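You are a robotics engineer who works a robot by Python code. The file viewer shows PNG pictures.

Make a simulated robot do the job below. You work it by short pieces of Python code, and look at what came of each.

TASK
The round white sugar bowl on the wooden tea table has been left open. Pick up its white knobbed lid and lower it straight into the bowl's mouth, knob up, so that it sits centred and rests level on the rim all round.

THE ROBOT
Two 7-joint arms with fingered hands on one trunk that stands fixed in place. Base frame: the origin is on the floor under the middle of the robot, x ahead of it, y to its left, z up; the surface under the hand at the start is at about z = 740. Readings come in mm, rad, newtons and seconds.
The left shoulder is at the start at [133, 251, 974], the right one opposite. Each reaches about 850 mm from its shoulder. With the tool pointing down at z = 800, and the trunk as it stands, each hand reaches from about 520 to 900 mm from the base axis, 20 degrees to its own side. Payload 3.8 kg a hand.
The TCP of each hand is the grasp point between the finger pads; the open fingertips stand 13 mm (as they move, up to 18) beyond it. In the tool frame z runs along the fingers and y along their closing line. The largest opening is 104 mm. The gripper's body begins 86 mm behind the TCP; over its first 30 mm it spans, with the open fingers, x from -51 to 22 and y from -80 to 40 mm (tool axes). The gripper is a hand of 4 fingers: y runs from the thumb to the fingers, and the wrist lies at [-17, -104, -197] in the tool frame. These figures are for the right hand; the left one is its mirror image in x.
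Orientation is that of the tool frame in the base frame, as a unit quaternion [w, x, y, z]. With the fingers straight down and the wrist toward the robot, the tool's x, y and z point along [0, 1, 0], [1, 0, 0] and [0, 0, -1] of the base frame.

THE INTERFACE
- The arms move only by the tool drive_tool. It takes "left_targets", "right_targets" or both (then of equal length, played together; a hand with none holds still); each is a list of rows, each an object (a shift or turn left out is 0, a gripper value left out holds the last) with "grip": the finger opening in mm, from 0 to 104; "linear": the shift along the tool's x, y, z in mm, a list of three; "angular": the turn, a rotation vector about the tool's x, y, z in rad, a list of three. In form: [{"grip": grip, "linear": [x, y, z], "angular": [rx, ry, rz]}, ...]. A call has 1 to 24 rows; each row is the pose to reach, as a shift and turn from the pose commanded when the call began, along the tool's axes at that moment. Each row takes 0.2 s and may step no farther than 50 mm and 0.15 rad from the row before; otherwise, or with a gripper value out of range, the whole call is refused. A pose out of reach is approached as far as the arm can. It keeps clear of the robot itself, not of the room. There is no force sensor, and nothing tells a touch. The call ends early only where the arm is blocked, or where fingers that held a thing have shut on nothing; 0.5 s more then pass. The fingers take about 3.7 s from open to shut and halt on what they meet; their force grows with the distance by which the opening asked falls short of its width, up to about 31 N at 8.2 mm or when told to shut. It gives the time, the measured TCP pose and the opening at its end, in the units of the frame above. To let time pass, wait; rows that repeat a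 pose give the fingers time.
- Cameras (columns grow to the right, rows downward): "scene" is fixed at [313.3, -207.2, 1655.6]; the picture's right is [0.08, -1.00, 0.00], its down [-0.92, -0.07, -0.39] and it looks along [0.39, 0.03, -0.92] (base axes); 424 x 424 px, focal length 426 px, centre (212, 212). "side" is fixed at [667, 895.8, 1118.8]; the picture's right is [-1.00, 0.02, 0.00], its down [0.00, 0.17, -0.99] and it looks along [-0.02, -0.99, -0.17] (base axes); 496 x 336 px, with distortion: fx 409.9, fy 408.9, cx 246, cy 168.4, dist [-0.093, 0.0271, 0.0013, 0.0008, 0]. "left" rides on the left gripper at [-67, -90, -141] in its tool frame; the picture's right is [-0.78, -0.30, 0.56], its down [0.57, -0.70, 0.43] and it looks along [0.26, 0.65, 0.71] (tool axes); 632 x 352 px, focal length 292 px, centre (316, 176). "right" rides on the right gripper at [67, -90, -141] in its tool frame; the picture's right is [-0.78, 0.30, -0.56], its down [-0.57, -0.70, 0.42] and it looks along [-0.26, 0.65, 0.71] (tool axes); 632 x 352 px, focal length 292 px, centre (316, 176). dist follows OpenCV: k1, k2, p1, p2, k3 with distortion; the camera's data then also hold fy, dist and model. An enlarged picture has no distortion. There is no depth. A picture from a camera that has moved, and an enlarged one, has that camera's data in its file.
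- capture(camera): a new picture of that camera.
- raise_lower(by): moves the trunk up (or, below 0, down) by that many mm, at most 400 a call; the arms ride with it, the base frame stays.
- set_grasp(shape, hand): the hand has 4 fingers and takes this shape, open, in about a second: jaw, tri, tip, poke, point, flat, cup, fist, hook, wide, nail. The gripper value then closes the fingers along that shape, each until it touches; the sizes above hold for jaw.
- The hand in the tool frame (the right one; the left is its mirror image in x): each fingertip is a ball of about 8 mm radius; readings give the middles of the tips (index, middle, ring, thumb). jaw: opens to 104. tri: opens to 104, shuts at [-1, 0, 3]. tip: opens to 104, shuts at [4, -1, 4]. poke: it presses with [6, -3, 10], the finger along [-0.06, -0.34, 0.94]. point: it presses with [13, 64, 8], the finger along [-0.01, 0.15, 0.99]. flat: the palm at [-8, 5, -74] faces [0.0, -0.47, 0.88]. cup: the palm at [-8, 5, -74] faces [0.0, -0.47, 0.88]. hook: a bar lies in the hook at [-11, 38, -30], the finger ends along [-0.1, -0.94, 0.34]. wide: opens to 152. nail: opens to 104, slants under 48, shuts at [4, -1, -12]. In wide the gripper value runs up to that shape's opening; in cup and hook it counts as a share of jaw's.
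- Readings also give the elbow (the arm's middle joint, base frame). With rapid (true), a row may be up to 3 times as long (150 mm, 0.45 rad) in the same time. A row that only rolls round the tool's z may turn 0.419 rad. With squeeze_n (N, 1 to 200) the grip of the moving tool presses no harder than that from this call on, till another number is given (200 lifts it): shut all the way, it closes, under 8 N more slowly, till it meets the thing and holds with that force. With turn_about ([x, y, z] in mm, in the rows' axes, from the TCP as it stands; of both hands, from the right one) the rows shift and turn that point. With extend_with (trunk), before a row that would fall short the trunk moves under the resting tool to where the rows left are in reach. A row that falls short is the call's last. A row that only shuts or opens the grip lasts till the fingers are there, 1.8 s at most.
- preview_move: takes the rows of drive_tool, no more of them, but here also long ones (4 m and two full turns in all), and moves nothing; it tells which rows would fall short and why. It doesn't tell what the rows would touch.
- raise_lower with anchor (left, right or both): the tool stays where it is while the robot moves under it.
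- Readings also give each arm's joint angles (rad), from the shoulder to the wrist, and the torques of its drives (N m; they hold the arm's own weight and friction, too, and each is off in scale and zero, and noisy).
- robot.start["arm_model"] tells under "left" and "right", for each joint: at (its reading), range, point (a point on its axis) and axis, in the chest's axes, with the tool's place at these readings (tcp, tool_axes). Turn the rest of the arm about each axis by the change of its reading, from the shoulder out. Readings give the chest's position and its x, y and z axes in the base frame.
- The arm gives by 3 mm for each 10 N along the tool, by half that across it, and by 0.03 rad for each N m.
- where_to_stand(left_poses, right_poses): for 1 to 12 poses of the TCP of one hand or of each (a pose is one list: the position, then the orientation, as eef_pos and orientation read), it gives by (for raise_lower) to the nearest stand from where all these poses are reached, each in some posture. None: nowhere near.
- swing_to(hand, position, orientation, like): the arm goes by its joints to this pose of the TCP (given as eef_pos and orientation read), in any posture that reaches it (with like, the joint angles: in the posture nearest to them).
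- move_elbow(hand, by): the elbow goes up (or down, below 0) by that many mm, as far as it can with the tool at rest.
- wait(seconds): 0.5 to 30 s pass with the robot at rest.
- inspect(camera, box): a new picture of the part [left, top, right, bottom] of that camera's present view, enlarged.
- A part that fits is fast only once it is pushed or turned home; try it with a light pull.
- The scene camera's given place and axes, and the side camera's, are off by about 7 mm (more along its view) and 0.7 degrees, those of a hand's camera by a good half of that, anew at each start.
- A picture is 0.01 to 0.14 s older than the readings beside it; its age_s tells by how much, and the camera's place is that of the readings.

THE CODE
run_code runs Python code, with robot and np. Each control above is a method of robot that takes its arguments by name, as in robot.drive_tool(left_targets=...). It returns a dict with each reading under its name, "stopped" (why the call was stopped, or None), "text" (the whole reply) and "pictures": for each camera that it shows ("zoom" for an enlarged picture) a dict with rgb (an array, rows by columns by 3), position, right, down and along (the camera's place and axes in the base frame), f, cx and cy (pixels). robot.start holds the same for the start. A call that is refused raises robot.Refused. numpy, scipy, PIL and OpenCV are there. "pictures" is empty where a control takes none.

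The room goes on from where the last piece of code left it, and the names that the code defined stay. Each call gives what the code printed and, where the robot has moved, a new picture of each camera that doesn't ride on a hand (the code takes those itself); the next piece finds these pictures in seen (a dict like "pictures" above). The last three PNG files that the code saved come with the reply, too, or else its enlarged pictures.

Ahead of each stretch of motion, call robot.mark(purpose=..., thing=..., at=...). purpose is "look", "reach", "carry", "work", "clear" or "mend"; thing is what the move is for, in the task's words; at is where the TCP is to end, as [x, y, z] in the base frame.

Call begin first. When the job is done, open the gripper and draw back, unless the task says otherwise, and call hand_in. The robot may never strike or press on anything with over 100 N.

Request:
begin()

```text
The code runs in /workdir/runs/start0.
time_s: 0.0
left_eef_pos: [583.6, 45.5, 1129.5]
left_orientation: [-0.001, 0.706, 0.708, 0.0]
left_gripper_width: 103.6
left_shape: jaw
left_fingertips: [[-12.6, 58.2, 3.0], [11.5, 60.4, 3.9], [35.7, 60.0, 0.5], [0.1, -59.4, 1.4]]
left_joint angles: [2.347, 0.175, -1.018, 1.323, 1.241, -2.018, 1.023]
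left_joint torques: [15.84, 1.1, 2.94, -0.01, -0.47, 0.53, 0.15]
left_elbow: [416.1, 281.8, 1134.4]
right_eef_pos: [408.0, -428.1, 941.4]
right_orientation: [0.0, 0.707, 0.707, -0.001]
right_gripper_width: 103.6
right_shape: jaw
right_fingertips: [[11.4, 58.2, 2.6], [-11.9, 60.5, 3.9], [-35.4, 59.1, 0.7], [0.5, -60.1, 1.5]]
right_joint angles: [0.25, 1.318, 0.949, 2.316, 1.58, -1.866, 0.555]
right_joint torques: [5.19, 11.02, 3.9, -1.79, -0.31, 0.77, -0.04]
right_elbow: [144.6, -565.6, 917.1]
trunk travel left (down, up): [-130.0, 626.0]
chest position: [118.6, -1.9, 978.3]
chest axes: [[0.9514, 0.0004, -0.3079], [0.0, 1.0, 0.0013], [0.3079, -0.0013, 0.9514]]
at 0 s; pictures: scene, side
```

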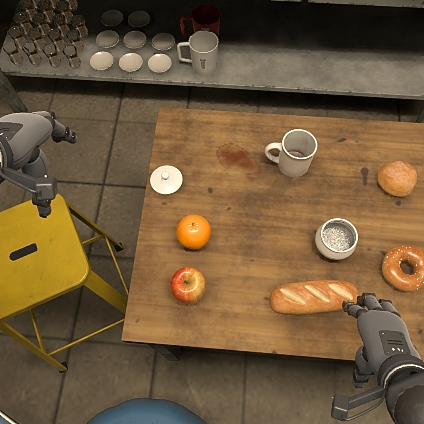

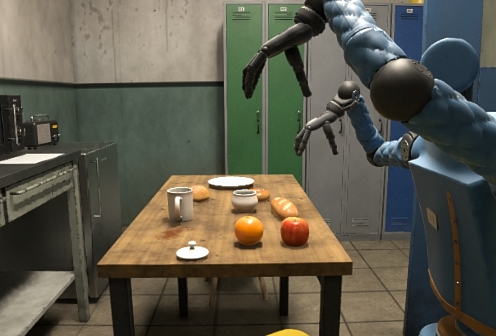

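```python
from PIL import Image
import cv2
print(robot.start.keys())
print(robot.start['arm_model'])
def save(p,name,scale=1):
    im=Image.fromarray(p['rgb'])
    if scale!=1: im=im.resize((im.width*scale,im.height*scale),Image.LANCZOS)
    im.save(name)
Z={}
for k,(cam,box) in dict(sl=('scene',[142,156,190,204]),sb=('scene',[301,204,371,274]),dl=('side',[166,228,220,268])).items():
    r=robot.inspect(camera=cam,box=box)
    p=r['pictures']['zoom']; Z[k]=p
    print(k,{a:b for a,b in p.items() if a!='rgb'},p['rgb'].shape)
    save(p,k+'.png')
```

```text
dict_keys(['stopped', 'text', 'time_s', 'left_eef_pos', 'left_orientation', 'left_gripper_width', 'left_shape', 'left_fingertips', 'left_joint angles', 'left_joint torques', 'left_elbow', 'right_eef_pos', 'right_orientation', 'right_gripper_width', 'right_shape', 'right_fingertips', 'right_joint angles', 'right_joint torques', 'right_elbow', 'trunk travel left (down, up)', 'chest position', 'chest axes', 'pictures', 'arm_model'])
{'left': {'at': [2.34729, 0.17453, -1.01805, 1.32209, 1.24058, -2.01708, 1.02241], 'range': [[-1.15192, 2.96706], [-0.40143, 2.56563], [-2.56563, 2.56563], [0.03491, 2.51327], [-2.86234, 2.86234], [-2.00713, 2.00713], [-3.00197, 3.00197]], 'point': [[15.6, 182.9, -0.2], [15.6, 252.0, -0.3], [83.3, 268.8, 66.7], [233.3, 283.3, 237.2], [247.3, 221.2, 314.0], [230.1, 65.6, 442.2], [275.2, 65.6, 410.8]], 'axis': [[-0.0004, -1.0, 0.0013], [-0.7039, 0.0012, 0.7103], [-0.6996, -0.1742, -0.693], [0.6636, -0.518, -0.5398], [0.0846, 0.7689, -0.6338], [-0.4879, -0.5226, -0.6992], [-0.8202, 0.0005, 0.5721]], 'slides': [False, False, False, False, False, False, False], 'tcp': [390.5, 48.6, 287.9], 'tool_axes': [[-0.0004, 1.0, -0.0015], [0.9505, 0.0009, 0.3108], [0.3108, -0.0013, -0.9505]]}, 'right': {'at':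 [0.24958, 1.31703, 0.94911, 2.31553, 1.57865, -1.86593, 0.55571], 'range': [[-1.15192, 2.96706], [-0.40143, 2.56563], [-2.56563, 2.56563], [0.03491, 2.51327], [-2.86234, 2.86234], [-2.00713, 2.00713], [-3.00197, 3.00197]], 'point': [[15.4, -180.3, 0.2], [15.4, -249.3, 0.3], [21.5, -343.0, -23.1], [46.4, -567.5, -50.7], [76.7, -544.4, 41.4], [122.5, -441.8, 209.7], [167.7, -441.9, 178.3]], 'axis': [[-0.0004, -1.0, 0.0013], [-0.9679, 0.0001, -0.2513], [0.0627, -0.9683, -0.2418], [-0.9286, -0.1454, 0.3415], [0.2265, 0.507, 0.8317], [0.3013, -0.8484, 0.4351], [0.8203, -0.002, -0.5719]], 'slides': [False, False, False, False, False, False, False], 'tcp': [282.9, -425.5, 55.3], 'tool_axes': [[0.0005, 1.0, -0.0028], [0.9504, 0.0004, 0.311], [0.311, -0.0028, -0.9504]]}}
sl {'position': array([ 313.3, -207.2, 1655.6]), 'right': array([ 0.0786, -0.9969,  0.    ]), 'down': array([-0.9177, -0.0724, -0.3905]), 'along': array([ 0.3893,  0.0307, -0.9206]), 'f': 3764.6, 'cx': 618.3, 'cy': 494.7, 'age_s': 0.117} (424, 424, 3)
sb {'position': array([ 313.3, -207.2, 1655.6]), 'right': array([ 0.0786, -0.9969,  0.    ]), 'down': array([-0.9177, -0.0724, -0.3905]), 'along': array([ 0.3893,  0.0307, -0.9206]), 'f': 2581.5, 'cx': -539.1, 'cy': 48.5, 'age_s': 0.117} (424, 424, 3)
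dl {'position': array([ 667. ,  895.8, 1118.8]), 'right': array([-0.9997,  0.0241,  0.    ]), 'down': array([ 0.0041,  0.169 , -0.9856]), 'along': array([-0.0238, -0.9853, -0.169 ]), 'f': 3322.1, 'cx': 680.6, 'cy': -485.1, 'age_s': 0.115} (331, 496, 3)
at 0 s; pictures: sl.png, sb.png, dl.png
```

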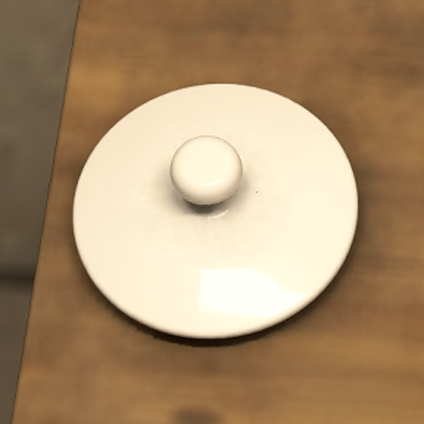

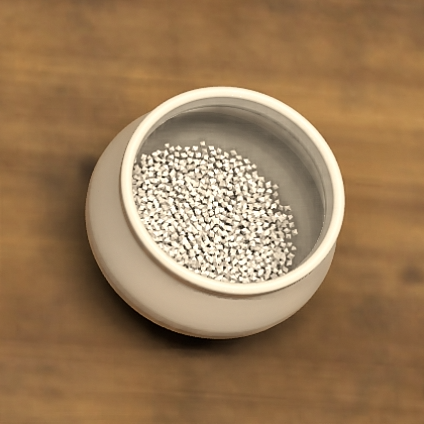

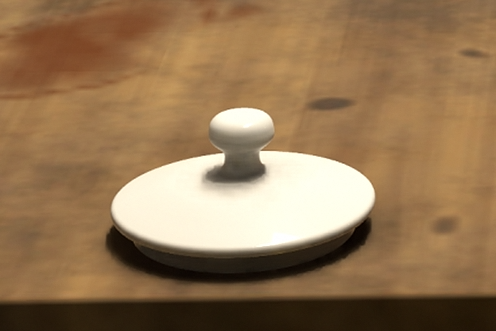

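```python
r=robot.inspect(camera='side',box=[220,183,270,217]); p=r['pictures']['zoom']; Z['db']=p; save(p,'db.png')
print({a:b for a,b in p.items() if a!='rgb'})
for c in ['left','right']:
    r=robot.capture(camera=c); p=r['pictures'][c]; Z[c+'0']=p; save(p,c+'0.png',2)
    print({a:b for a,b in p.items() if a!='rgb'})
```

```text
{'position': array([ 667. ,  895.8, 1118.8]), 'right': array([-0.9997,  0.0241,  0.    ]), 'down': array([ 0.0041,  0.169 , -0.9856]), 'along': array([-0.0238, -0.9853, -0.169 ]), 'f': 3969.9, 'cx': 257.8, 'cy': -141.4, 'age_s': 0.115}
{'position': array([ 493.7,  -22.7, 1271.3]), 'right': array([-0.2959, -0.7755, -0.5577]), 'down': array([-0.7018,  0.5726, -0.4239]), 'along': array([ 0.648 ,  0.266 , -0.7137]), 'f': 291.7, 'cx': 316.0, 'cy': 176.0, 'age_s': 0.042}
{'position': array([ 319.4, -362.1, 1081.5]), 'right': array([ 0.2969, -0.7751,  0.5577]), 'down': array([-0.7008, -0.5736, -0.4241]), 'along': array([ 0.6486, -0.2649, -0.7135]), 'f': 291.7, 'cx': 316.0, 'cy': 176.0, 'age_s': 0.044}
at 0 s; pictures: db.png, left0.png, right0.png
```

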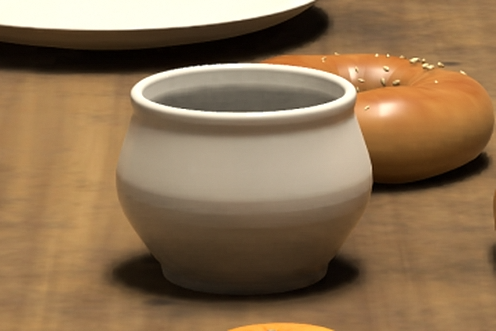

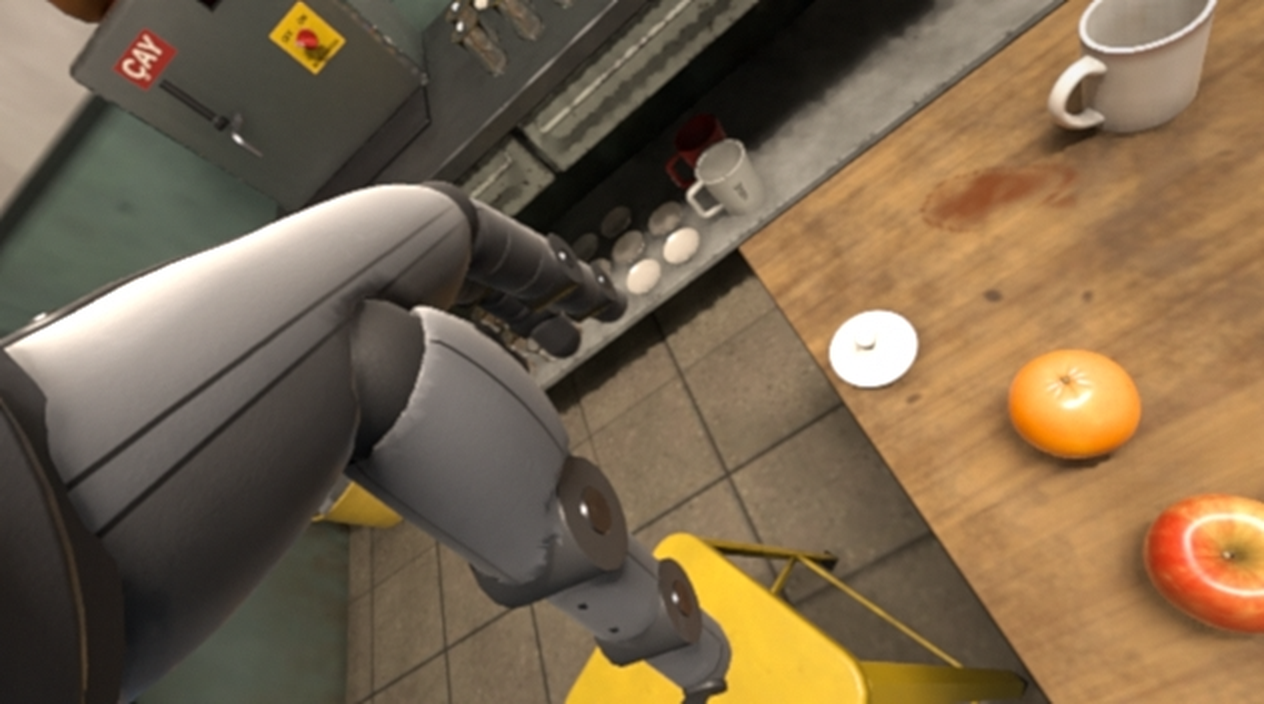

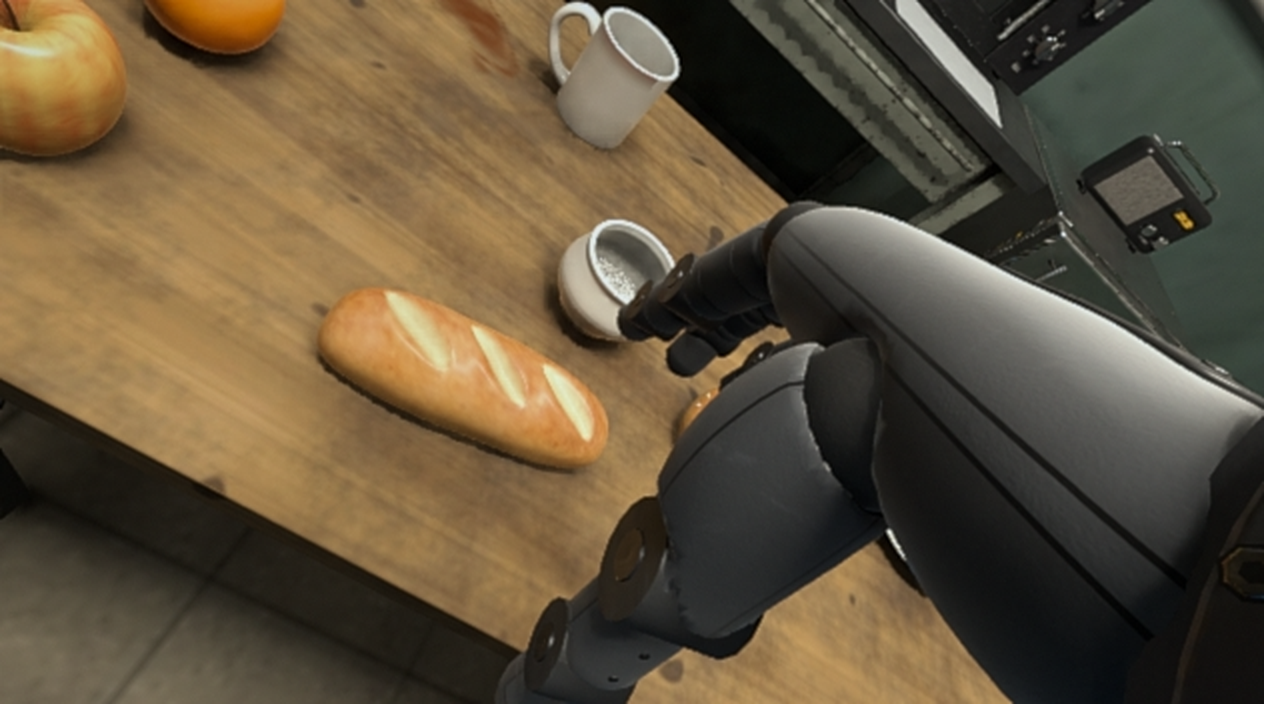

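```python
r=robot.inspect(camera='left',box=[385,145,490,204]); p=r['pictures']['zoom']; Z['ll']=p; save(p,'ll.png',2)
print({a:b for a,b in p.items() if a!='rgb'})
r=robot.inspect(camera='right',box=[245,103,375,176]); p=r['pictures']['zoom']; Z['rb']=p; save(p,'rb.png',2)
print({a:b for a,b in p.items() if a!='rgb'})
def ray(p,u,v):
    d=np.array(p['along'])+np.array(p['right'])*(u-p['cx'])/p['f']+np.array(p['down'])*(v-p['cy'])/p['f']
    return np.array(p['position'],float),d/np.linalg.norm(d)
def proj(p,X):
    d=np.array(X,float)-p['position']
    z=d@p['along']
    return np.stack([p['cx']+p['f']*(d@p['right'])/z,p['cy']+p['f']*(d@p['down'])/z],-1)
def onz(p,u,v,z):
    o,d=ray(p,u,v); return o+d*(z-o[2])/d[2]
def tri(*rs):
    A=np.zeros((3,3));b=np.zeros(3)
    for o,d in rs:
        M=np.eye(3)-np.outer(d,d);A+=M;b+=M@o
    X=np.linalg.solve(A,b)
    return X,[round(float(np.linalg.norm(np.cross(X-o,d))),1) for o,d in rs]
print('knob',tri(ray(Z['sl'],206,170),ray(Z['dl'],241,130)))
print('lid',tri(ray(Z['sl'],215,210),ray(Z['dl'],243,203)))
print('rim',tri(ray(Z['sb'],232,191),ray(Z['db'],243,92)))
```

```text
{'position': array([ 493.7,  -22.7, 1271.3]), 'right': array([-0.2959, -0.7755, -0.5577]), 'down': array([-0.7018,  0.5726, -0.4239]), 'along': array([ 0.648 ,  0.266 , -0.7137]), 'f': 1740.2, 'cx': -408.9, 'cy': 184.9, 'age_s': 0.042}
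{'position': array([ 319.4, -362.1, 1081.5]), 'right': array([ 0.2969, -0.7751,  0.5577]), 'down': array([-0.7008, -0.5736, -0.4241]), 'along': array([ 0.6486, -0.2649, -0.7135]), 'f': 1406.5, 'cx': 344.9, 'cy': 352.0, 'age_s': 0.044}
knob (array([775.22060324, -60.79021388, 767.02197258]), [1.1, 1.1])
lid (array([775.17725933, -60.91576829, 743.89489532]), [1.0, 1.0])
rim (array([ 639.82619976, -451.76877263,  805.37865784]), [0.2, 0.2])
at 0 s; pictures: ll.png, rb.png
```

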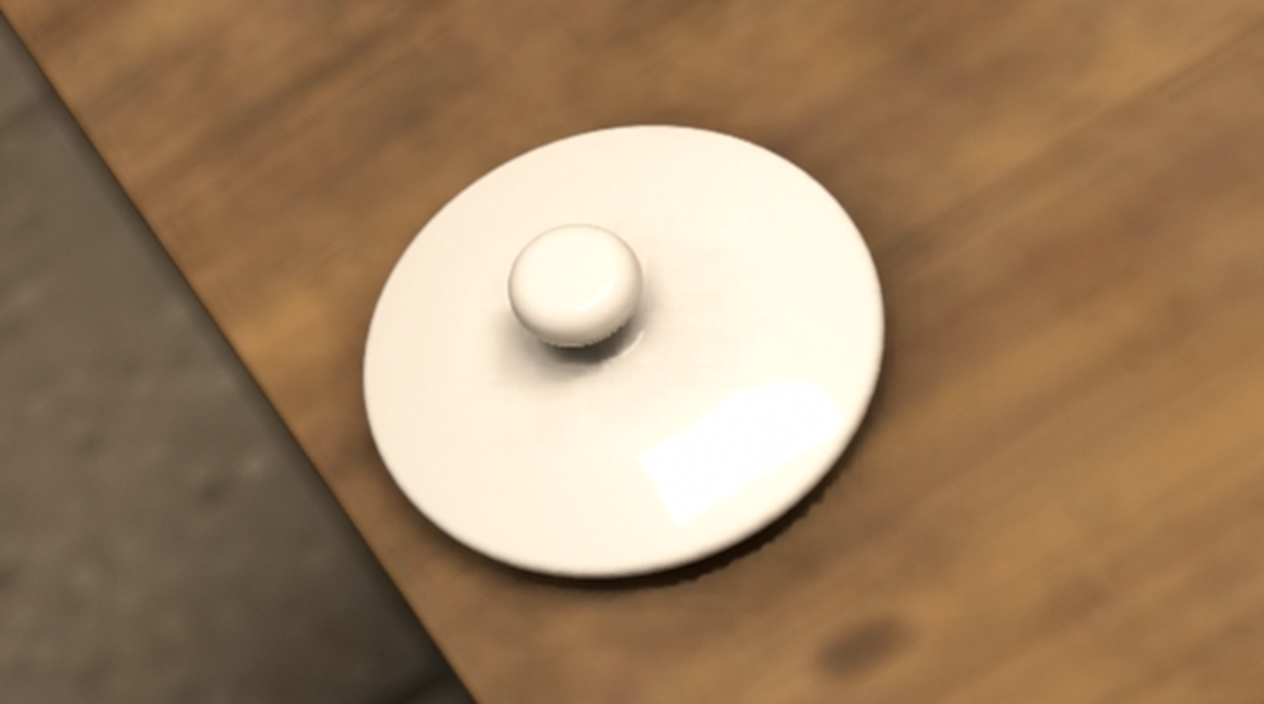

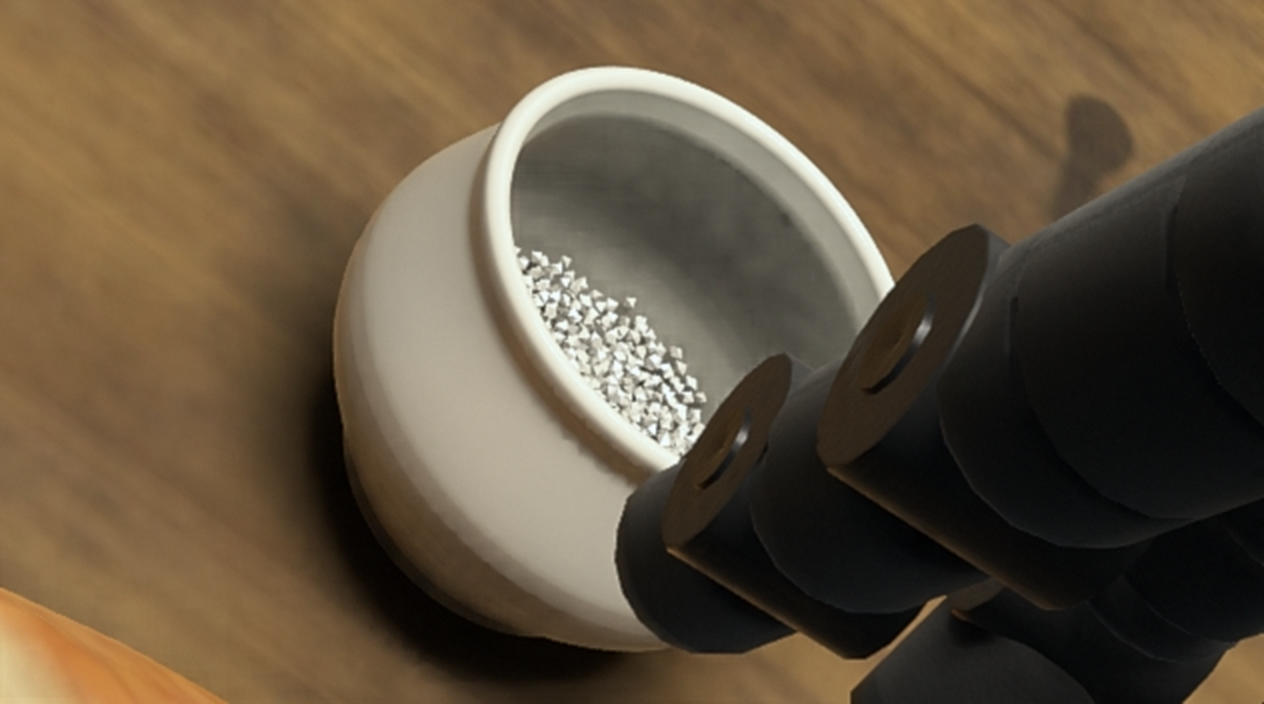

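```python
from scipy.optimize import least_squares
from scipy.spatial.transform import Rotation as Rot
from scipy import ndimage as ndi
print('knob3',tri(ray(Z['sl'],206,170),ray(Z['dl'],241,130),ray(Z['ll'],288,142.5)))
print('lid3',tri(ray(Z['sl'],215,210),ray(Z['dl'],243,203),ray(Z['ll'],312,175.5)))
def blob(p,seed,thr=140):
    m=(p['rgb'][...,2]>thr).astype(np.uint8)
    m=ndi.binary_fill_holes(m)
    lab,n=ndi.label(m); m=(lab==lab[seed[1],seed[0]]).astype(np.uint8)
    c,_=cv2.findContours(m,cv2.RETR_EXTERNAL,cv2.CHAIN_APPROX_NONE)
    return max(c,key=len)[:,0,:].astype(float)+0.5
def fitc(p,pts,z):
    P=np.array([onz(p,u,v,z) for u,v in pts])[:,:2]
    f=lambda q:np.linalg.norm(P-q[:2],axis=1)-q[2]
    s=least_squares(f,[*P.mean(0),38],loss='soft_l1',f_scale=0.3)
    return s.x.round(2),np.std(s.fun).round(2)
for z in [735,740,745,750]:
    print(z,fitc(Z['sl'],blob(Z['sl'],(215,260)),z),fitc(Z['ll'],blob(Z['ll'],(312,220)),z))
q0=[0,0.70711,0.70711,0]
print(robot.where_to_stand(right_poses=[[775,-61,765]+q0,[775,-61,860]+q0,[640,-452,830]+q0,[640,-452,900]+q0])['text'])
r=robot.preview_move(right_targets=[{'linear':[367,367,100]},{'linear':[367,367,176]},{'linear':[367,367,60]},{'linear':[-24,232,60]},{'linear':[-24,232,112]}])
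print(r['text'])
```

```text
knob3 (array([778.7902473 , -57.36451424, 770.19922247]), [6.7, 3.3, 9.6])
lid3 (array([778.56232795, -57.8618288 , 746.8019072 ]), [6.2, 3.1, 8.9])
735 (array([778.97, -59.57,  38.8 ]), np.float64(0.1)) (array([796.94, -55.2 ,  40.41]), np.float64(0.12))
740 (array([776.45, -60.37,  38.59]), np.float64(0.1)) (array([794.11, -54.9 ,  40.04]), np.float64(0.12))
745 (array([773.92, -61.17,  38.38]), np.float64(0.1)) (array([791.29, -54.6 ,  39.66]), np.float64(0.12))
750 (array([771.39, -61.98,  38.17]), np.float64(0.1)) (array([788.46, -54.3 ,  39.28]), np.float64(0.12))
by: -100.0
right hand would fall short: row 1, 2, 3, 4 (row 1: joint 2 at its end (1 is at the shoulder); short by 122.0 mm and 0.0 rad; another posture of the arm reaches the last pose; with extend_with the robot looks for a place from which the rows are in reach)
right fingertips at the last pose, as now bent (base frame): [[699.0, -439.0, 827.0], [700.0, -462.0, 826.0], [699.0, -486.0, 830.0], [580.0, -451.0, 829.0]]
at 0 s; pictures: scene, side
```

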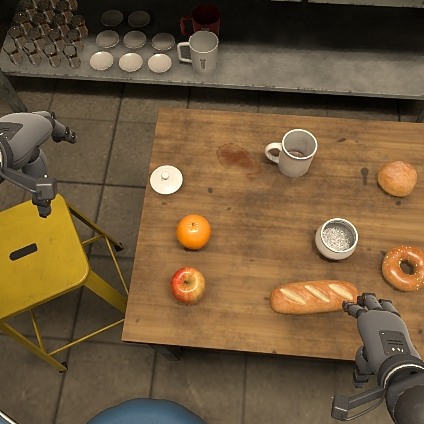

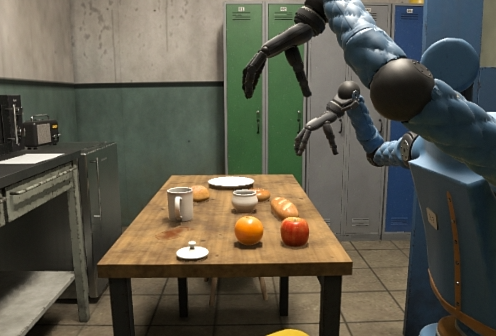

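```python
def Rq(q): return Rot.from_quat([q[1],q[2],q[3],q[0]]).as_matrix()
def tips(st,h='right'):
    return np.array(st[h+'_eef_pos'])+np.array(st[h+'_fingertips'])@Rq(st[h+'_orientation']).T
def overlay(p,name,pts=[],rad=8,curves=[],scale=2):
    im=cv2.resize(p['rgb'],None,fx=scale,fy=scale,interpolation=cv2.INTER_CUBIC).copy()
    for X in pts:
        uv=proj(p,X)*scale; z=(np.array(X)-p['position'])@p['along']
        cv2.circle(im,(int(uv[0]),int(uv[1])),int(rad*p['f']/z*scale),(0,255,0),1,cv2.LINE_AA)
        cv2.circle(im,(int(uv[0]),int(uv[1])),2,(255,0,0),-1)
    for C in curves:
        uv=proj(p,C)*scale
        for a in uv: cv2.circle(im,(int(a[0]),int(a[1])),1,(255,0,0),-1)
    Image.fromarray(im).save(name)
st=robot.start
T=tips(st);print(T)
p=robot.inspect(camera='side',box=[275,100,380,171])['pictures']['zoom'];Z['dh']=p;overlay(p,'dh.png',T)
p=robot.inspect(camera='scene',box=[320,285,424,400])['pictures']['zoom'];Z['sh']=p;overlay(p,'sh.png',T)
overlay(Z['right0'],'r0.png',T)
```

```text
[[ 466.19625287 -416.70374713  938.70156117]
 [ 468.49443512 -440.00556488  937.43126671]
 [ 467.09898619 -463.50101381  940.66647951]
 [ 347.89793798 -427.60206202  939.98430278]]
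at 0 s; pictures: dh.png, sh.png, r0.png
```

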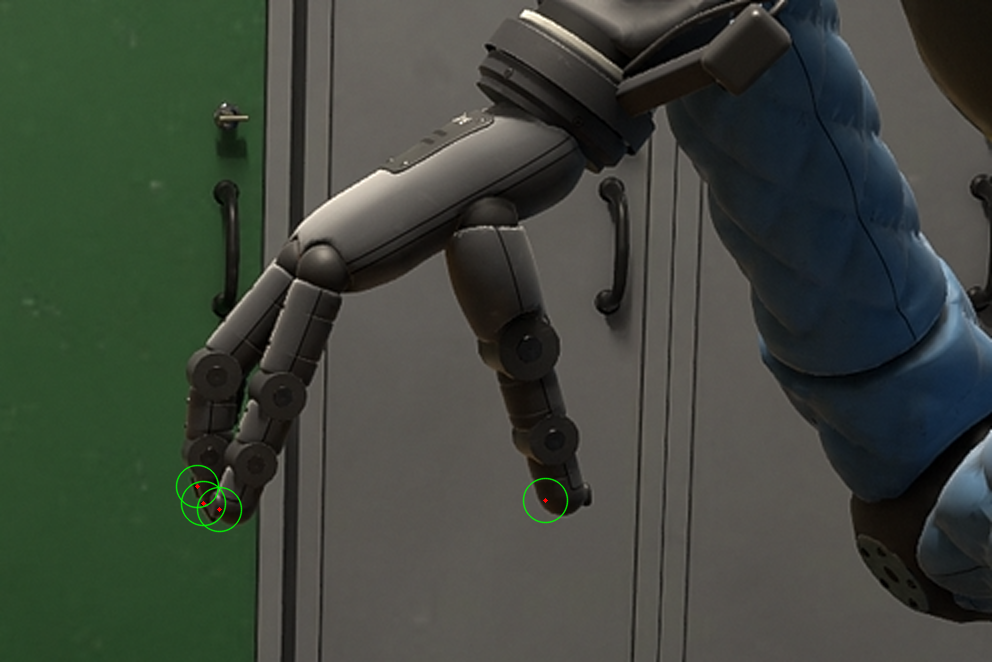

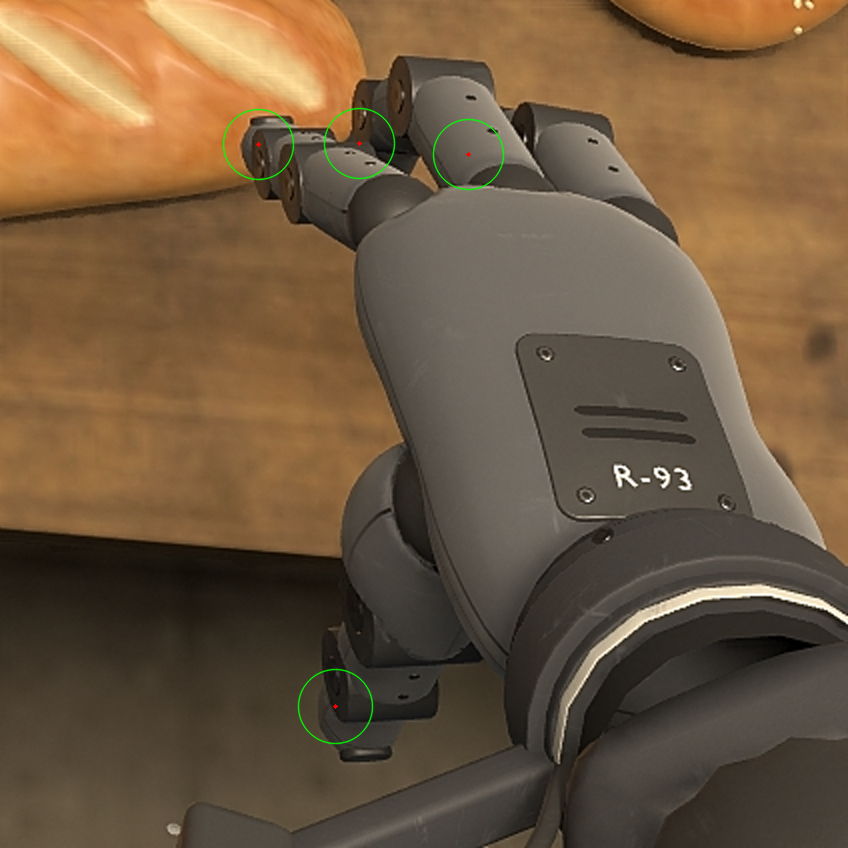

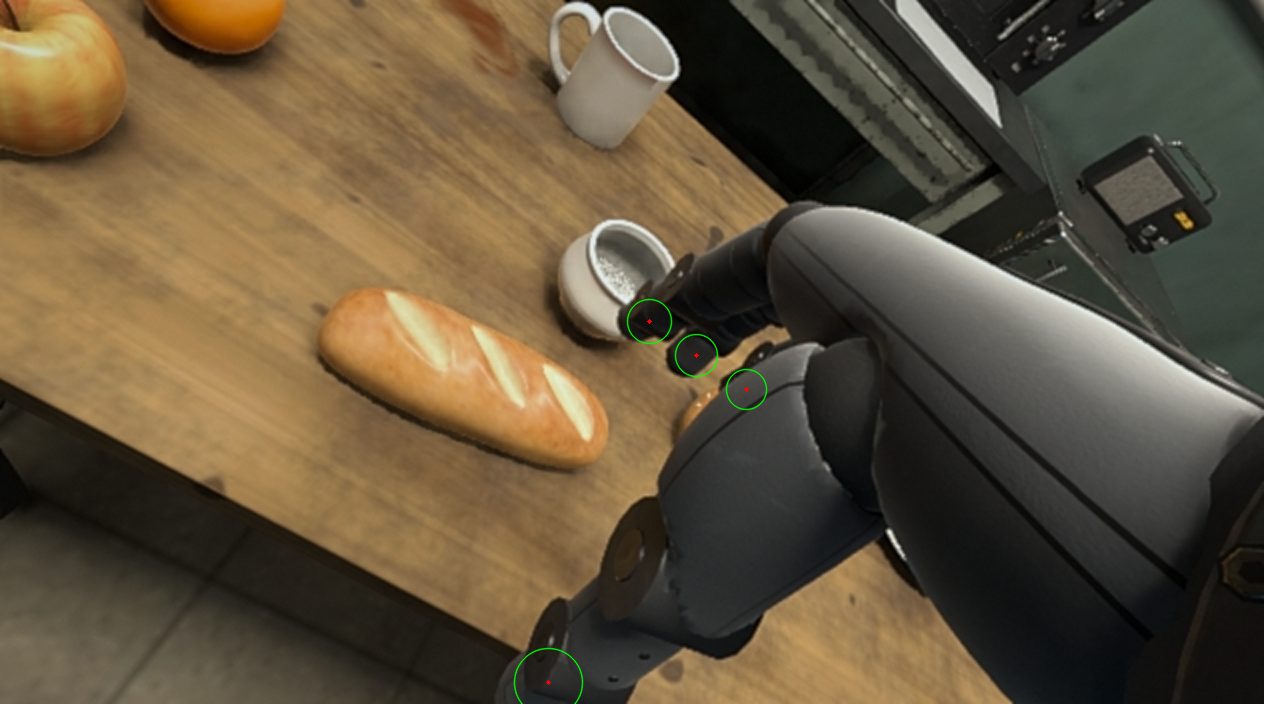

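```python
R0=np.array([[0,1,0],[1,0,0],[0,0,-1.]])
def Ryaw(deg): return Rot.from_euler('z',deg,degrees=True).as_matrix()@R0
cmdP=np.array(st['right_eef_pos'],float); cmdR=Rq(st['right_orientation'])
def row(P,R,g=None):
    d={'linear':[float(a) for a in cmdR.T@(np.array(P)-cmdP)],'angular':[float(a) for a in Rot.from_matrix(cmdR.T@R).as_rotvec()]}
    if g is not None: d['grip']=float(g)
    return d
for yaw,y2 in [(15,0),(25,0),(35,0),(45,10),(60,20)]:
    rows=[row([782,-58,830],Ryaw(yaw)),row([782,-58,765],Ryaw(yaw)),row([782,-58,880],Ryaw(yaw)),row([640,-452,880],Ryaw(y2)),row([640,-452,825],Ryaw(y2))]
    print(yaw,robot.preview_move(right_targets=rows)['text'])
```

```text
15 right hand would fall short: row 1, 2, 3, 4 (row 1: joint 2 at its end (1 is at the shoulder); short by 115.0 mm and 0.052 rad; another posture of the arm reaches the last pose; with extend_with the robot looks for a place from which the rows are in reach)
right fingertips at the last pose, as now bent (base frame): [[699.0, -439.0, 823.0], [700.0, -462.0, 822.0], [699.0, -486.0, 826.0], [580.0, -451.0, 825.0]]
25 right hand would fall short: row 1, 2, 3, 4 (row 1: joint 2 at its end (1 is at the shoulder); short by 109.0 mm and 0.105 rad; another posture of the arm reaches the last pose; with extend_with the robot looks for a place from which the rows are in reach)
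right fingertips at the last pose, as now bent (base frame): [[699.0, -439.0, 823.0], [700.0, -462.0, 822.0], [699.0, -486.0, 826.0], [580.0, -451.0, 825.0]]
35 right hand would fall short: row 1, 2, 3, 4 (row 1: joint 2 at its end (1 is at the shoulder); short by 104.0 mm and 0.105 rad; another posture of the arm reaches the last pose; with extend_with the robot looks for a place from which the rows are in reach)
right fingertips at the last pose, as now bent (base frame): [[699.0, -439.0, 823.0], [700.0, -462.0, 822.0], [699.0, -486.0, 826.0], [580.0, -451.0, 825.0]]
45 right hand would fall short: row 1, 2, 3, 4 (row 1: joint 2 at its end (1 is at the shoulder); short by 104.0 mm and 0.157 rad; another posture of the arm reaches the last pose; with extend_with the robot looks for a place from which the rows are in reach)
right fingertips at the last pose, as now bent (base frame): [[696.0, -429.0, 823.0], [701.0, -451.0, 822.0], [704.0, -475.0, 826.0], [581.0, -461.0, 825.0]]
60 right hand would fall short: row 1, 2, 3, 4 (row 1: joint 2 at its end (1 is at the shoulder); short by 109.0 mm and 0.209 rad; another posture of the arm reaches the last pose; with extend_with the robot looks for a place from which the rows are in reach)
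right fingertips at the last pose, as now bent (base frame): [[691.0, -419.0, 823.0], [700.0, -441.0, 822.0], [707.0, -464.0, 826.0], [584.0, -471.0, 825.0]]
at 0 s; pictures: scene, side
```

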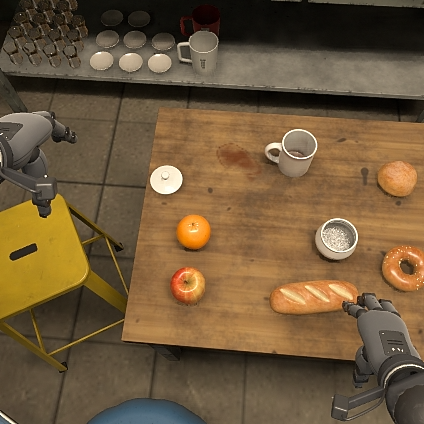

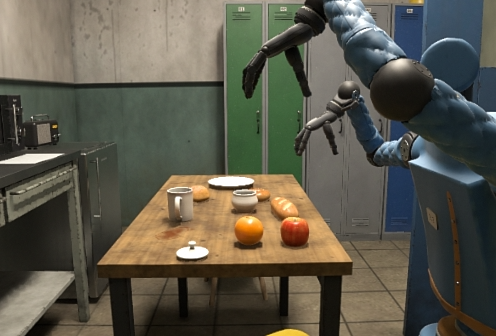

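```python
AM=robot.start['arm_model']
def fk(h,q,state):
    m=AM[h]; Rm=np.eye(3); t=np.zeros(3); pts=[]
    for i in range(7):
        a=np.array(m['axis'][i]); a=a/np.linalg.norm(a); p=np.array(m['point'][i])
        pts.append(Rm@p+t)
        Ri=Rot.from_rotvec(a*(q[i]-m['at'][i])).as_matrix()
        t=Rm@(p-Ri@p)+t; Rm=Rm@Ri
    C=np.array(state['chest axes']).T; c=np.array(state['chest position'])
    return C@(Rm@np.array(m['tcp'])+t)+c, C@Rm@np.array(m['tool_axes']).T, np.array(pts)@C.T+c
for h in ['left','right']:
    print([x.round(2) for x in fk(h,st[h+'_joint angles'],st)])
def quat(R):
    q=Rot.from_matrix(R).as_quat(); return [float(q[3]),float(q[0]),float(q[1]),float(q[2])]
for yaw in [0,15,30,45,60,75,90]:
    print('R',yaw,robot.where_to_stand(right_poses=[[782,-58,765]+quat(Ryaw(yaw)),[782,-58,860]+quat(Ryaw(yaw))])['text'], robot.where_to_stand(right_poses=[[640,-452,825]+quat(Ryaw(yaw)),[640,-452,880]+quat(Ryaw(yaw))])['text'])
for yaw in [0,-30,-60,-90]:
    print('L',yaw,robot.where_to_stand(left_poses=[[782,-58,765]+quat(Ryaw(yaw)),[782,-58,860]+quat(Ryaw(yaw))])['text'], robot.where_to_stand(left_poses=[[640,-452,825]+quat(Ryaw(yaw)),[640,-452,880]+quat(Ryaw(yaw))])['text'])
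```

```text
[array([ 578.59,   46.71, 1131.85]), array([[-0.,  1.,  0.],
       [ 1.,  0.,  0.],
       [ 0.,  0., -1.]]), array([[ 133.38,  181.01,  973.54],
       [ 133.35,  250.11,  973.54],
       [ 218.39,  266.89, 1016.43],
       [ 413.63,  281.34, 1132.42],
       [ 450.57,  219.12, 1201.09],
       [ 473.61,   63.32, 1328.13],
       [ 506.82,   63.41, 1284.35]])]
[array([ 404.59, -427.09,  943.4 ]), array([[-0.,  1.,  0.],
       [ 1.,  0., -0.],
       [-0.,  0., -1.]]), array([[ 133.31, -182.19,  973.51],
       [ 133.34, -251.19,  973.52],
       [ 131.96, -344.88,  949.35],
       [ 147.18, -569.37,  915.35],
       [ 204.33, -546.25,  993.67],
       [ 299.63, -443.62, 1139.72],
       [ 332.95, -443.65, 1095.92]])]
R 0 by: -100.0 by: 0.0
R 15 by: -100.0 by: 0.0
R 30 by: -100.0 by: -100.0
R 45 by: -100.0 by: -100.0
R 60 by: None by: -100.0
R 75 by: None by: -100.0
R 90 by: None by: None
L 0 by: None by: None
L -30 by: None by: None
L -60 by: None by: None
L -90 by: None by: None
at 0 s; pictures: scene, side
```

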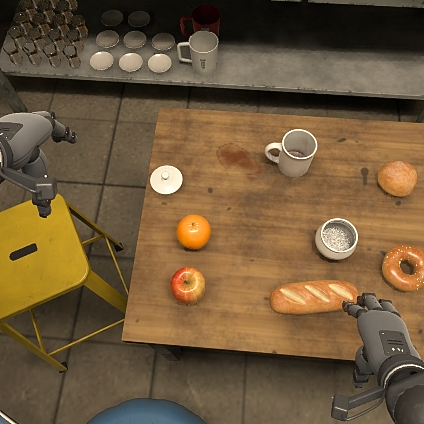

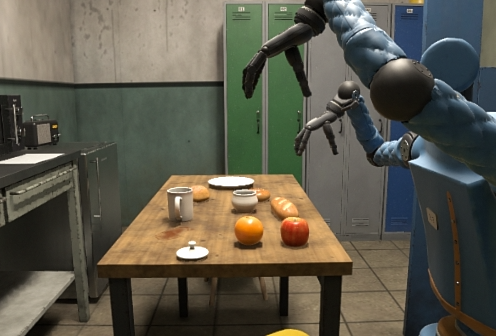

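```python
robot.mark(purpose='reach',thing='white knobbed lid',at=[782,-58,830])
st=robot.raise_lower(by=-100,anchor='right')
print(st['text'])
cmdP=np.array(st['right_eef_pos'],float); cmdR=Rq(st['right_orientation'])
for yaw,y2 in [(0,0),(15,0),(25,0),(35,0)]:
    rows=[row([782,-58,830],Ryaw(yaw)),row([782,-58,765],Ryaw(yaw)),row([782,-58,870],Ryaw(yaw)),row([640,-452,870],Ryaw(y2)),row([640,-452,825],Ryaw(y2))]
    print(yaw,robot.preview_move(right_targets=rows)['text'])
```

```text
time_s: 2.2
left_eef_pos: [582.5, 45.9, 1029.5]
left_orientation: [-0.002, 0.706, 0.708, 0.001]
left_gripper_width: 103.6
left_shape: jaw
left_fingertips: [[-12.6, 58.2, 3.0], [11.5, 60.4, 3.9], [35.7, 60.0, 0.5], [0.1, -59.4, 1.4]]
left_joint angles: [2.574, 0.243, -1.091, 1.478, 1.424, -2.019, 1.18]
left_joint torques: [14.22, 1.07, 2.62, -2.23, -0.63, 0.52, 0.06]
left_elbow: [446.3, 301.9, 1050.4]
right_eef_pos: [407.8, -428.4, 941.9]
right_orientation: [0.0, 0.707, 0.707, 0.0]
right_gripper_width: 103.6
right_shape: jaw
right_fingertips: [[11.4, 58.2, 2.6], [-11.9, 60.5, 3.9], [-35.0, 59.9, 0.3], [0.5, -60.1, 1.5]]
right_joint angles: [0.466, 1.552, 1.143, 2.135, 1.85, -2.007, 0.611]
right_joint torques: [3.97, 10.76, 2.52, -2.42, -0.43, 0.83, -0.08]
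right_elbow: [193.6, -573.9, 894.9]
trunk travel left (down, up): [-30.0, 726.0]
chest position: [166.9, -1.3, 878.1]
chest axes: [[0.8994, 0.0006, -0.437], [0.0, 1.0, 0.0013], [0.437, -0.0012, 0.8994]]
0 right hand would fall short: row 1, 2, 3, 4 (row 1: joint 2 at its end (1 is at the shoulder); short by 119.0 mm and 0.0 rad; another posture of the arm reaches the last pose; with extend_with the robot looks for a place from which the rows are in reach)
right fingertips at the last pose, as now bent (base frame): [[699.0, -439.0, 822.0], [700.0, -462.0, 821.0], [700.0, -486.0, 825.0], [580.0, -451.0, 824.0]]
15 right hand would fall short: row 1, 2, 3, 4 (row 1: joint 2 at its end (1 is at the shoulder); short by 103.0 mm and 0.052 rad; another posture of the arm reaches the last pose; with extend_with the robot looks for a place from which the rows are in reach)
right fingertips at the last pose, as now bent (base frame): [[699.0, -439.0, 822.0], [700.0, -462.0, 821.0], [700.0, -486.0, 825.0], [580.0, -451.0, 824.0]]
25 right hand would fall short: row 1, 2, 3, 4 (row 1: joint 2 at its end (1 is at the shoulder); short by 93.0 mm and 0.07 rad; another posture of the arm reaches the last pose; with extend_with the robot looks for a place from which the rows are in reach)
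right fingertips at the last pose, as now bent (base frame): [[699.0, -439.0, 822.0], [700.0, -462.0, 821.0], [700.0, -486.0, 825.0], [580.0, -451.0, 824.0]]
35 right hand would fall short: row 1, 2, 3, 4 (row 1: joint 2 at its end (1 is at the shoulder); short by 88.0 mm and 0.105 rad; another posture of the arm reaches the last pose; with extend_with the robot looks for a place from which the rows are in reach)
right fingertips at the last pose, as now bent (base frame): [[699.0, -439.0, 822.0], [700.0, -462.0, 821.0], [700.0, -486.0, 825.0], [580.0, -451.0, 824.0]]
at 2 s; pictures: scene, side
```

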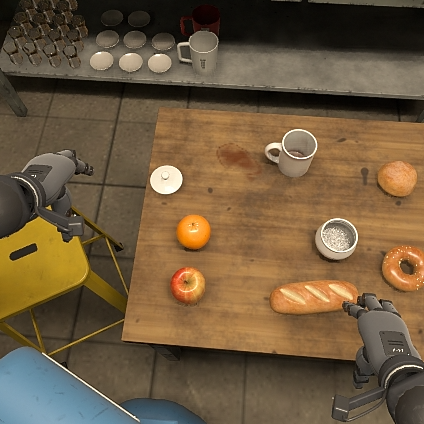

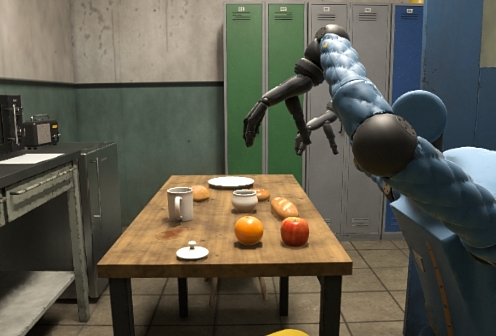

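```python
rng=np.array(AM['right']['range'])
def ik(P,R,q0,state,fix=None,w=1e-3):
    def f(q):
        p,r,_=fk('right',q,state)
        e=[*(p-P),*(200*Rot.from_matrix(r@R.T).as_rotvec()),*(w*(q-q0))]
        if fix: e.append(200*(q[fix[0]]-fix[1]))
        return np.array(e)
    s=least_squares(f,np.clip(q0,rng[:,0]+1e-3,rng[:,1]-1e-3),bounds=(rng[:,0],rng[:,1]),max_nfev=60)
    return s.x,np.linalg.norm(s.fun[:6])
np.set_printoptions(suppress=True,precision=2,linewidth=160)
qn=np.array(st['right_joint angles'])
for yaw in [0,20,40]:
    for j3 in [-1.5,-0.8,0,0.4,0.8,1.2,1.6,2.0]:
        q0=np.array([1.8,0.2,j3,1.2,1.5,-1.2,0.5])
        q,e=ik(np.array([782,-58,800]),Ryaw(yaw),q0,st,fix=(2,j3))
        print(yaw,j3,q,round(e,1),fk('right',q,st)[2][3])
```

```text
0 -1.5 [ 2.22  0.25 -1.5   1.22  1.18 -1.39  0.99] 0.0 [ 493.14 -302.94  938.67]
0 -0.8 [ 1.85  0.09 -0.8   1.22  0.57 -1.73  0.71] 0.0 [ 502.63 -256.77  836.31]
0 0 [ 1.64 -0.4  -0.    1.22 -0.35 -1.8   0.14] 0.0 [ 467.83 -125.06  789.52]
0 0.4 [ 1.86 -0.4   0.3   0.86 -0.41 -1.72  0.06] 43.0 [ 481.79 -132.65  853.17]
0 0.8 [ 2.2  -0.4   0.8   0.21 -0.94 -1.47  0.24] 54.5 [ 476.87 -144.16  947.77]
0 1.2 [ 2.27 -0.35  1.2   0.03 -1.32 -1.41  0.31] 53.2 [ 480.87 -167.19  959.84]
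0 1.6 [ 2.28 -0.35  1.6   0.03 -1.72 -1.4   0.31] 53.2 [ 483.78 -168.69  950.86]
0 2.0 [ 2.13 -0.4   2.57  0.03  2.86 -1.18  0.72] 164.0 [ 484.71 -139.31  880.72]
20 -1.5 [ 2.22  0.32 -1.5   1.22  1.35 -1.22  0.6 ] 0.0 [ 489.5  -323.37  936.43]
20 -0.8 [ 1.85  0.16 -0.8   1.22  0.8  -1.59  0.4 ] 0.0 [ 501.57 -279.76  838.31]
20 0 [ 1.65 -0.32 -0.    1.22 -0.06 -1.79 -0.12] 0.0 [ 477.63 -150.24  789.72]
20 0.4 [ 1.79 -0.4   0.32  1.02 -0.24 -1.75 -0.29] 27.1 [ 479.73 -133.28  829.93]
20 0.8 [ 2.1  -0.4   0.78  0.48 -0.65 -1.55 -0.28] 50.5 [ 483.07 -143.86  916.9 ]
20 1.2 [ 2.21 -0.4   1.2   0.34 -1.05 -1.45 -0.27] 52.8 [ 480.78 -149.97  940.01]
20 1.6 [ 2.27 -0.4   1.6   0.31 -1.43 -1.39 -0.27] 53.1 [ 479.31 -151.8   948.54]
20 2.0 [ 2.1  -0.4   2.57  0.03  2.86 -1.05  0.51] 192.9 [ 484.85 -139.31  872.63]
40 -1.5 [ 2.21  0.33 -1.5   1.11  1.61 -1.13  0.11] 0.0 [ 489.2  -326.46  934.29]
40 -0.8 [ 1.88  0.18 -0.8   1.11  1.04 -1.5   0.02] 0.0 [ 501.52 -288.2   847.62]
40 0 [ 1.7  -0.24 -0.    1.11  0.22 -1.79 -0.38] 0.0 [ 488.12 -175.09  802.84]
40 0.4 [ 1.78 -0.4   0.37  1.03 -0.13 -1.79 -0.6 ] 9.7 [ 479.91 -134.57  827.6 ]
40 0.8 [ 2.03 -0.4   0.78  0.65 -0.43 -1.66 -0.68] 34.2 [ 485.56 -143.75  894.62]
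40 1.2 [ 2.17 -0.4   1.19  0.48 -0.82 -1.55 -0.71] 39.5 [ 483.41 -149.94  927.26]
40 1.6 [ 2.26 -0.4   1.6   0.44 -1.19 -1.47 -0.74] 40.3 [ 480.51 -151.8   943.74]
40 2.0 [ 2.07 -0.4   2.57  0.03  2.86 -0.92  0.29] 224.6 [ 484.75 -139.31  863.51]
at 2 s; pictures: none, as the robot has not moved
```

```python
for yaw,j3,zz in [(15,-1.3,850),(15,-1.5,850),(25,-1.1,850)]:
    q1,e=ik(np.array([782,-58,zz]),Ryaw(yaw),np.array([2.2,0.3,j3,1.2,1.3,-1.3,0.6]),st,fix=(2,j3))
    print(yaw,j3,q1,e)
    for s in np.linspace(0,1,11):
        p,r,pts=fk('right',qn+(q1-qn)*s,st)
        print('  ',round(s,1),p.round(0),r[:,2],'elbow',pts[3].round(0))
for mid in [[700,-428,900],[780,-330,900],[600,-250,900],[650,-300,980]]:
    rows=[row(mid,Ryaw(0)),row([782,-58,830],Ryaw(20)),row([782,-58,765],Ryaw(20))]
    print(mid,robot.preview_move(right_targets=rows)['text'])
```

```text
15 -1.3 [ 2.21  0.25 -1.3   1.14  1.23 -1.41  0.61] 1.1918397932912607e-09
   0.0 [ 404. -427.  944.] [ 0.  0. -1.] elbow [ 193. -573.  892.]
   0.1 [ 437. -445.  923.] [ 0.01  0.22 -0.98] elbow [ 204. -573.  851.]
   0.2 [ 480. -450.  898.] [ 0.01  0.4  -0.92] elbow [ 228. -566.  813.]
   0.3 [ 531. -436.  872.] [-0.02  0.54 -0.84] elbow [ 265. -551.  785.]
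   0.4 [ 586. -400.  850.] [-0.08  0.62 -0.78] elbow [ 309. -530.  769.]
   0.5 [ 638. -346.  836.] [-0.14  0.65 -0.75] elbow [ 356. -502.  767.]
   0.6 [ 682. -278.  828.] [-0.2   0.62 -0.76] elbow [ 402. -469.  781.]
   0.7 [ 715. -206.  826.] [-0.24  0.53 -0.81] elbow [ 442. -431.  808.]
   0.8 [ 739. -140.  827.] [-0.22  0.4  -0.89] elbow [ 472. -390.  846.]
   0.9 [760. -89. 833.] [-0.14  0.22 -0.97] elbow [ 489. -347.  891.]
   1.0 [782. -58. 850.] [-0.  0. -1.] elbow [ 493. -303.  939.]
15 -1.5 [ 2.31  0.27 -1.5   1.14  1.39 -1.3   0.64] 1.081750282004323e-09
   0.0 [ 404. -427.  944.] [ 0.  0. -1.] elbow [ 193. -573.  892.]
   0.1 [ 438. -441.  923.] [ 0.    0.23 -0.97] elbow [ 204. -573.  851.]
   0.2 [ 482. -440.  898.] [-0.01  0.42 -0.91] elbow [ 230. -565.  815.]
   0.3 [ 534. -420.  874.] [-0.05  0.56 -0.83] elbow [ 268. -551.  788.]
   0.4 [ 588. -378.  856.] [-0.11  0.64 -0.76] elbow [ 313. -530.  775.]
   0.5 [ 638. -318.  844.] [-0.19  0.66 -0.73] elbow [ 361. -502.  776.]
   0.6 [ 679. -247.  837.] [-0.25  0.62 -0.74] elbow [ 407. -469.  794.]
   0.7 [ 708. -176.  833.] [-0.28  0.54 -0.8 ] elbow [ 445. -432.  825.]
   0.8 [ 731. -115.  831.] [-0.25  0.4  -0.88] elbow [ 472. -391.  867.]
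   0.9 [754. -74. 833.] [-0.16  0.22 -0.96] elbow [ 486. -350.  915.]
   1.0 [782. -58. 850.] [-0.  0. -1.] elbow [ 485. -308.  966.]
25 -1.1 [ 2.11  0.23 -1.1   1.11  1.17 -1.45  0.37] 2.6864674794951742e-09
   0.0 [ 404. -427.  944.] [ 0.  0. -1.] elbow [ 193. -573.  892.]
   0.1 [ 436. -449.  925.] [ 0.02  0.2  -0.98] elbow [ 203. -573.  850.]
   0.2 [ 478. -458.  900.] [ 0.02  0.38 -0.93] elbow [ 227. -565.  812.]
   0.3 [ 527. -449.  873.] [ 0.    0.51 -0.86] elbow [ 261. -551.  782.]
   0.4 [ 582. -420.  849.] [-0.04  0.59 -0.8 ] elbow [ 304. -530.  763.]
   0.5 [ 636. -370.  833.] [-0.1   0.62 -0.77] elbow [ 351. -502.  759.]
   0.6 [ 683. -305.  824.] [-0.16  0.6  -0.78] elbow [ 397. -469.  768.]
   0.7 [ 720. -232.  823.] [-0.2   0.52 -0.83] elbow [ 438. -430.  791.]
   0.8 [ 745. -162.  826.] [-0.19  0.39 -0.9 ] elbow [ 470. -389.  825.]
   0.9 [ 765. -102.  834.] [-0.13  0.21 -0.97] elbow [ 491. -345.  868.]
   1.0 [782. -58. 850.] [-0.  0. -1.] elbow [ 498. -299.  914.]
[700, -428, 900] right hand would fall short: row 2, 3 (row 2: joint 2 at its end (1 is at the shoulder); short by 112.0 mm and 0.105 rad; another posture of the arm reaches the last pose; with extend_with the robot looks for a place from which the rows are in reach)
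right fingertips at the last pose, as now bent (base frame): [[833.0, -25.0, 762.0], [842.0, -47.0, 761.0], [850.0, -69.0, 765.0], [725.0, -77.0, 764.0]]
[780, -330, 900] right hand would fall short: row 2, 3 (row 2: joint 2 at its end (1 is at the shoulder); short by 153.0 mm and 0.192 rad; another posture of the arm reaches the last pose; with extend_with the robot looks for a place from which the rows are in reach)
right fingertips at the last pose, as now bent (base frame): [[833.0, -25.0, 762.0], [842.0, -47.0, 761.0], [850.0, -69.0, 765.0], [725.0, -77.0, 764.0]]
[600, -250, 900] right hand would fall short: row 2, 3 (row 2: joint 2 at its end (1 is at the shoulder); short by 103.0 mm and 0.14 rad; another posture of the arm reaches the last pose; with extend_with the robot looks for a place from which the rows are in reach)
right fingertips at the last pose, as now bent (base frame): [[833.0, -25.0, 762.0], [842.0, -47.0, 761.0], [850.0, -69.0, 765.0], [725.0, -77.0, 764.0]]
[650, -300, 980] right hand would fall short: row 2, 3 (row 2: joint 2 at its end (1 is at the shoulder); short by 125.0 mm and 0.14 rad; another posture of the arm reaches the last pose; with extend_with the robot looks for a place from which the rows are in reach)
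right fingertips at the last pose, as now bent (base frame): [[833.0, -25.0, 762.0], [842.0, -47.0, 761.0], [850.0, -69.0, 765.0], [725.0, -77.0, 764.0]]
at 2 s; pictures: scene, side
```

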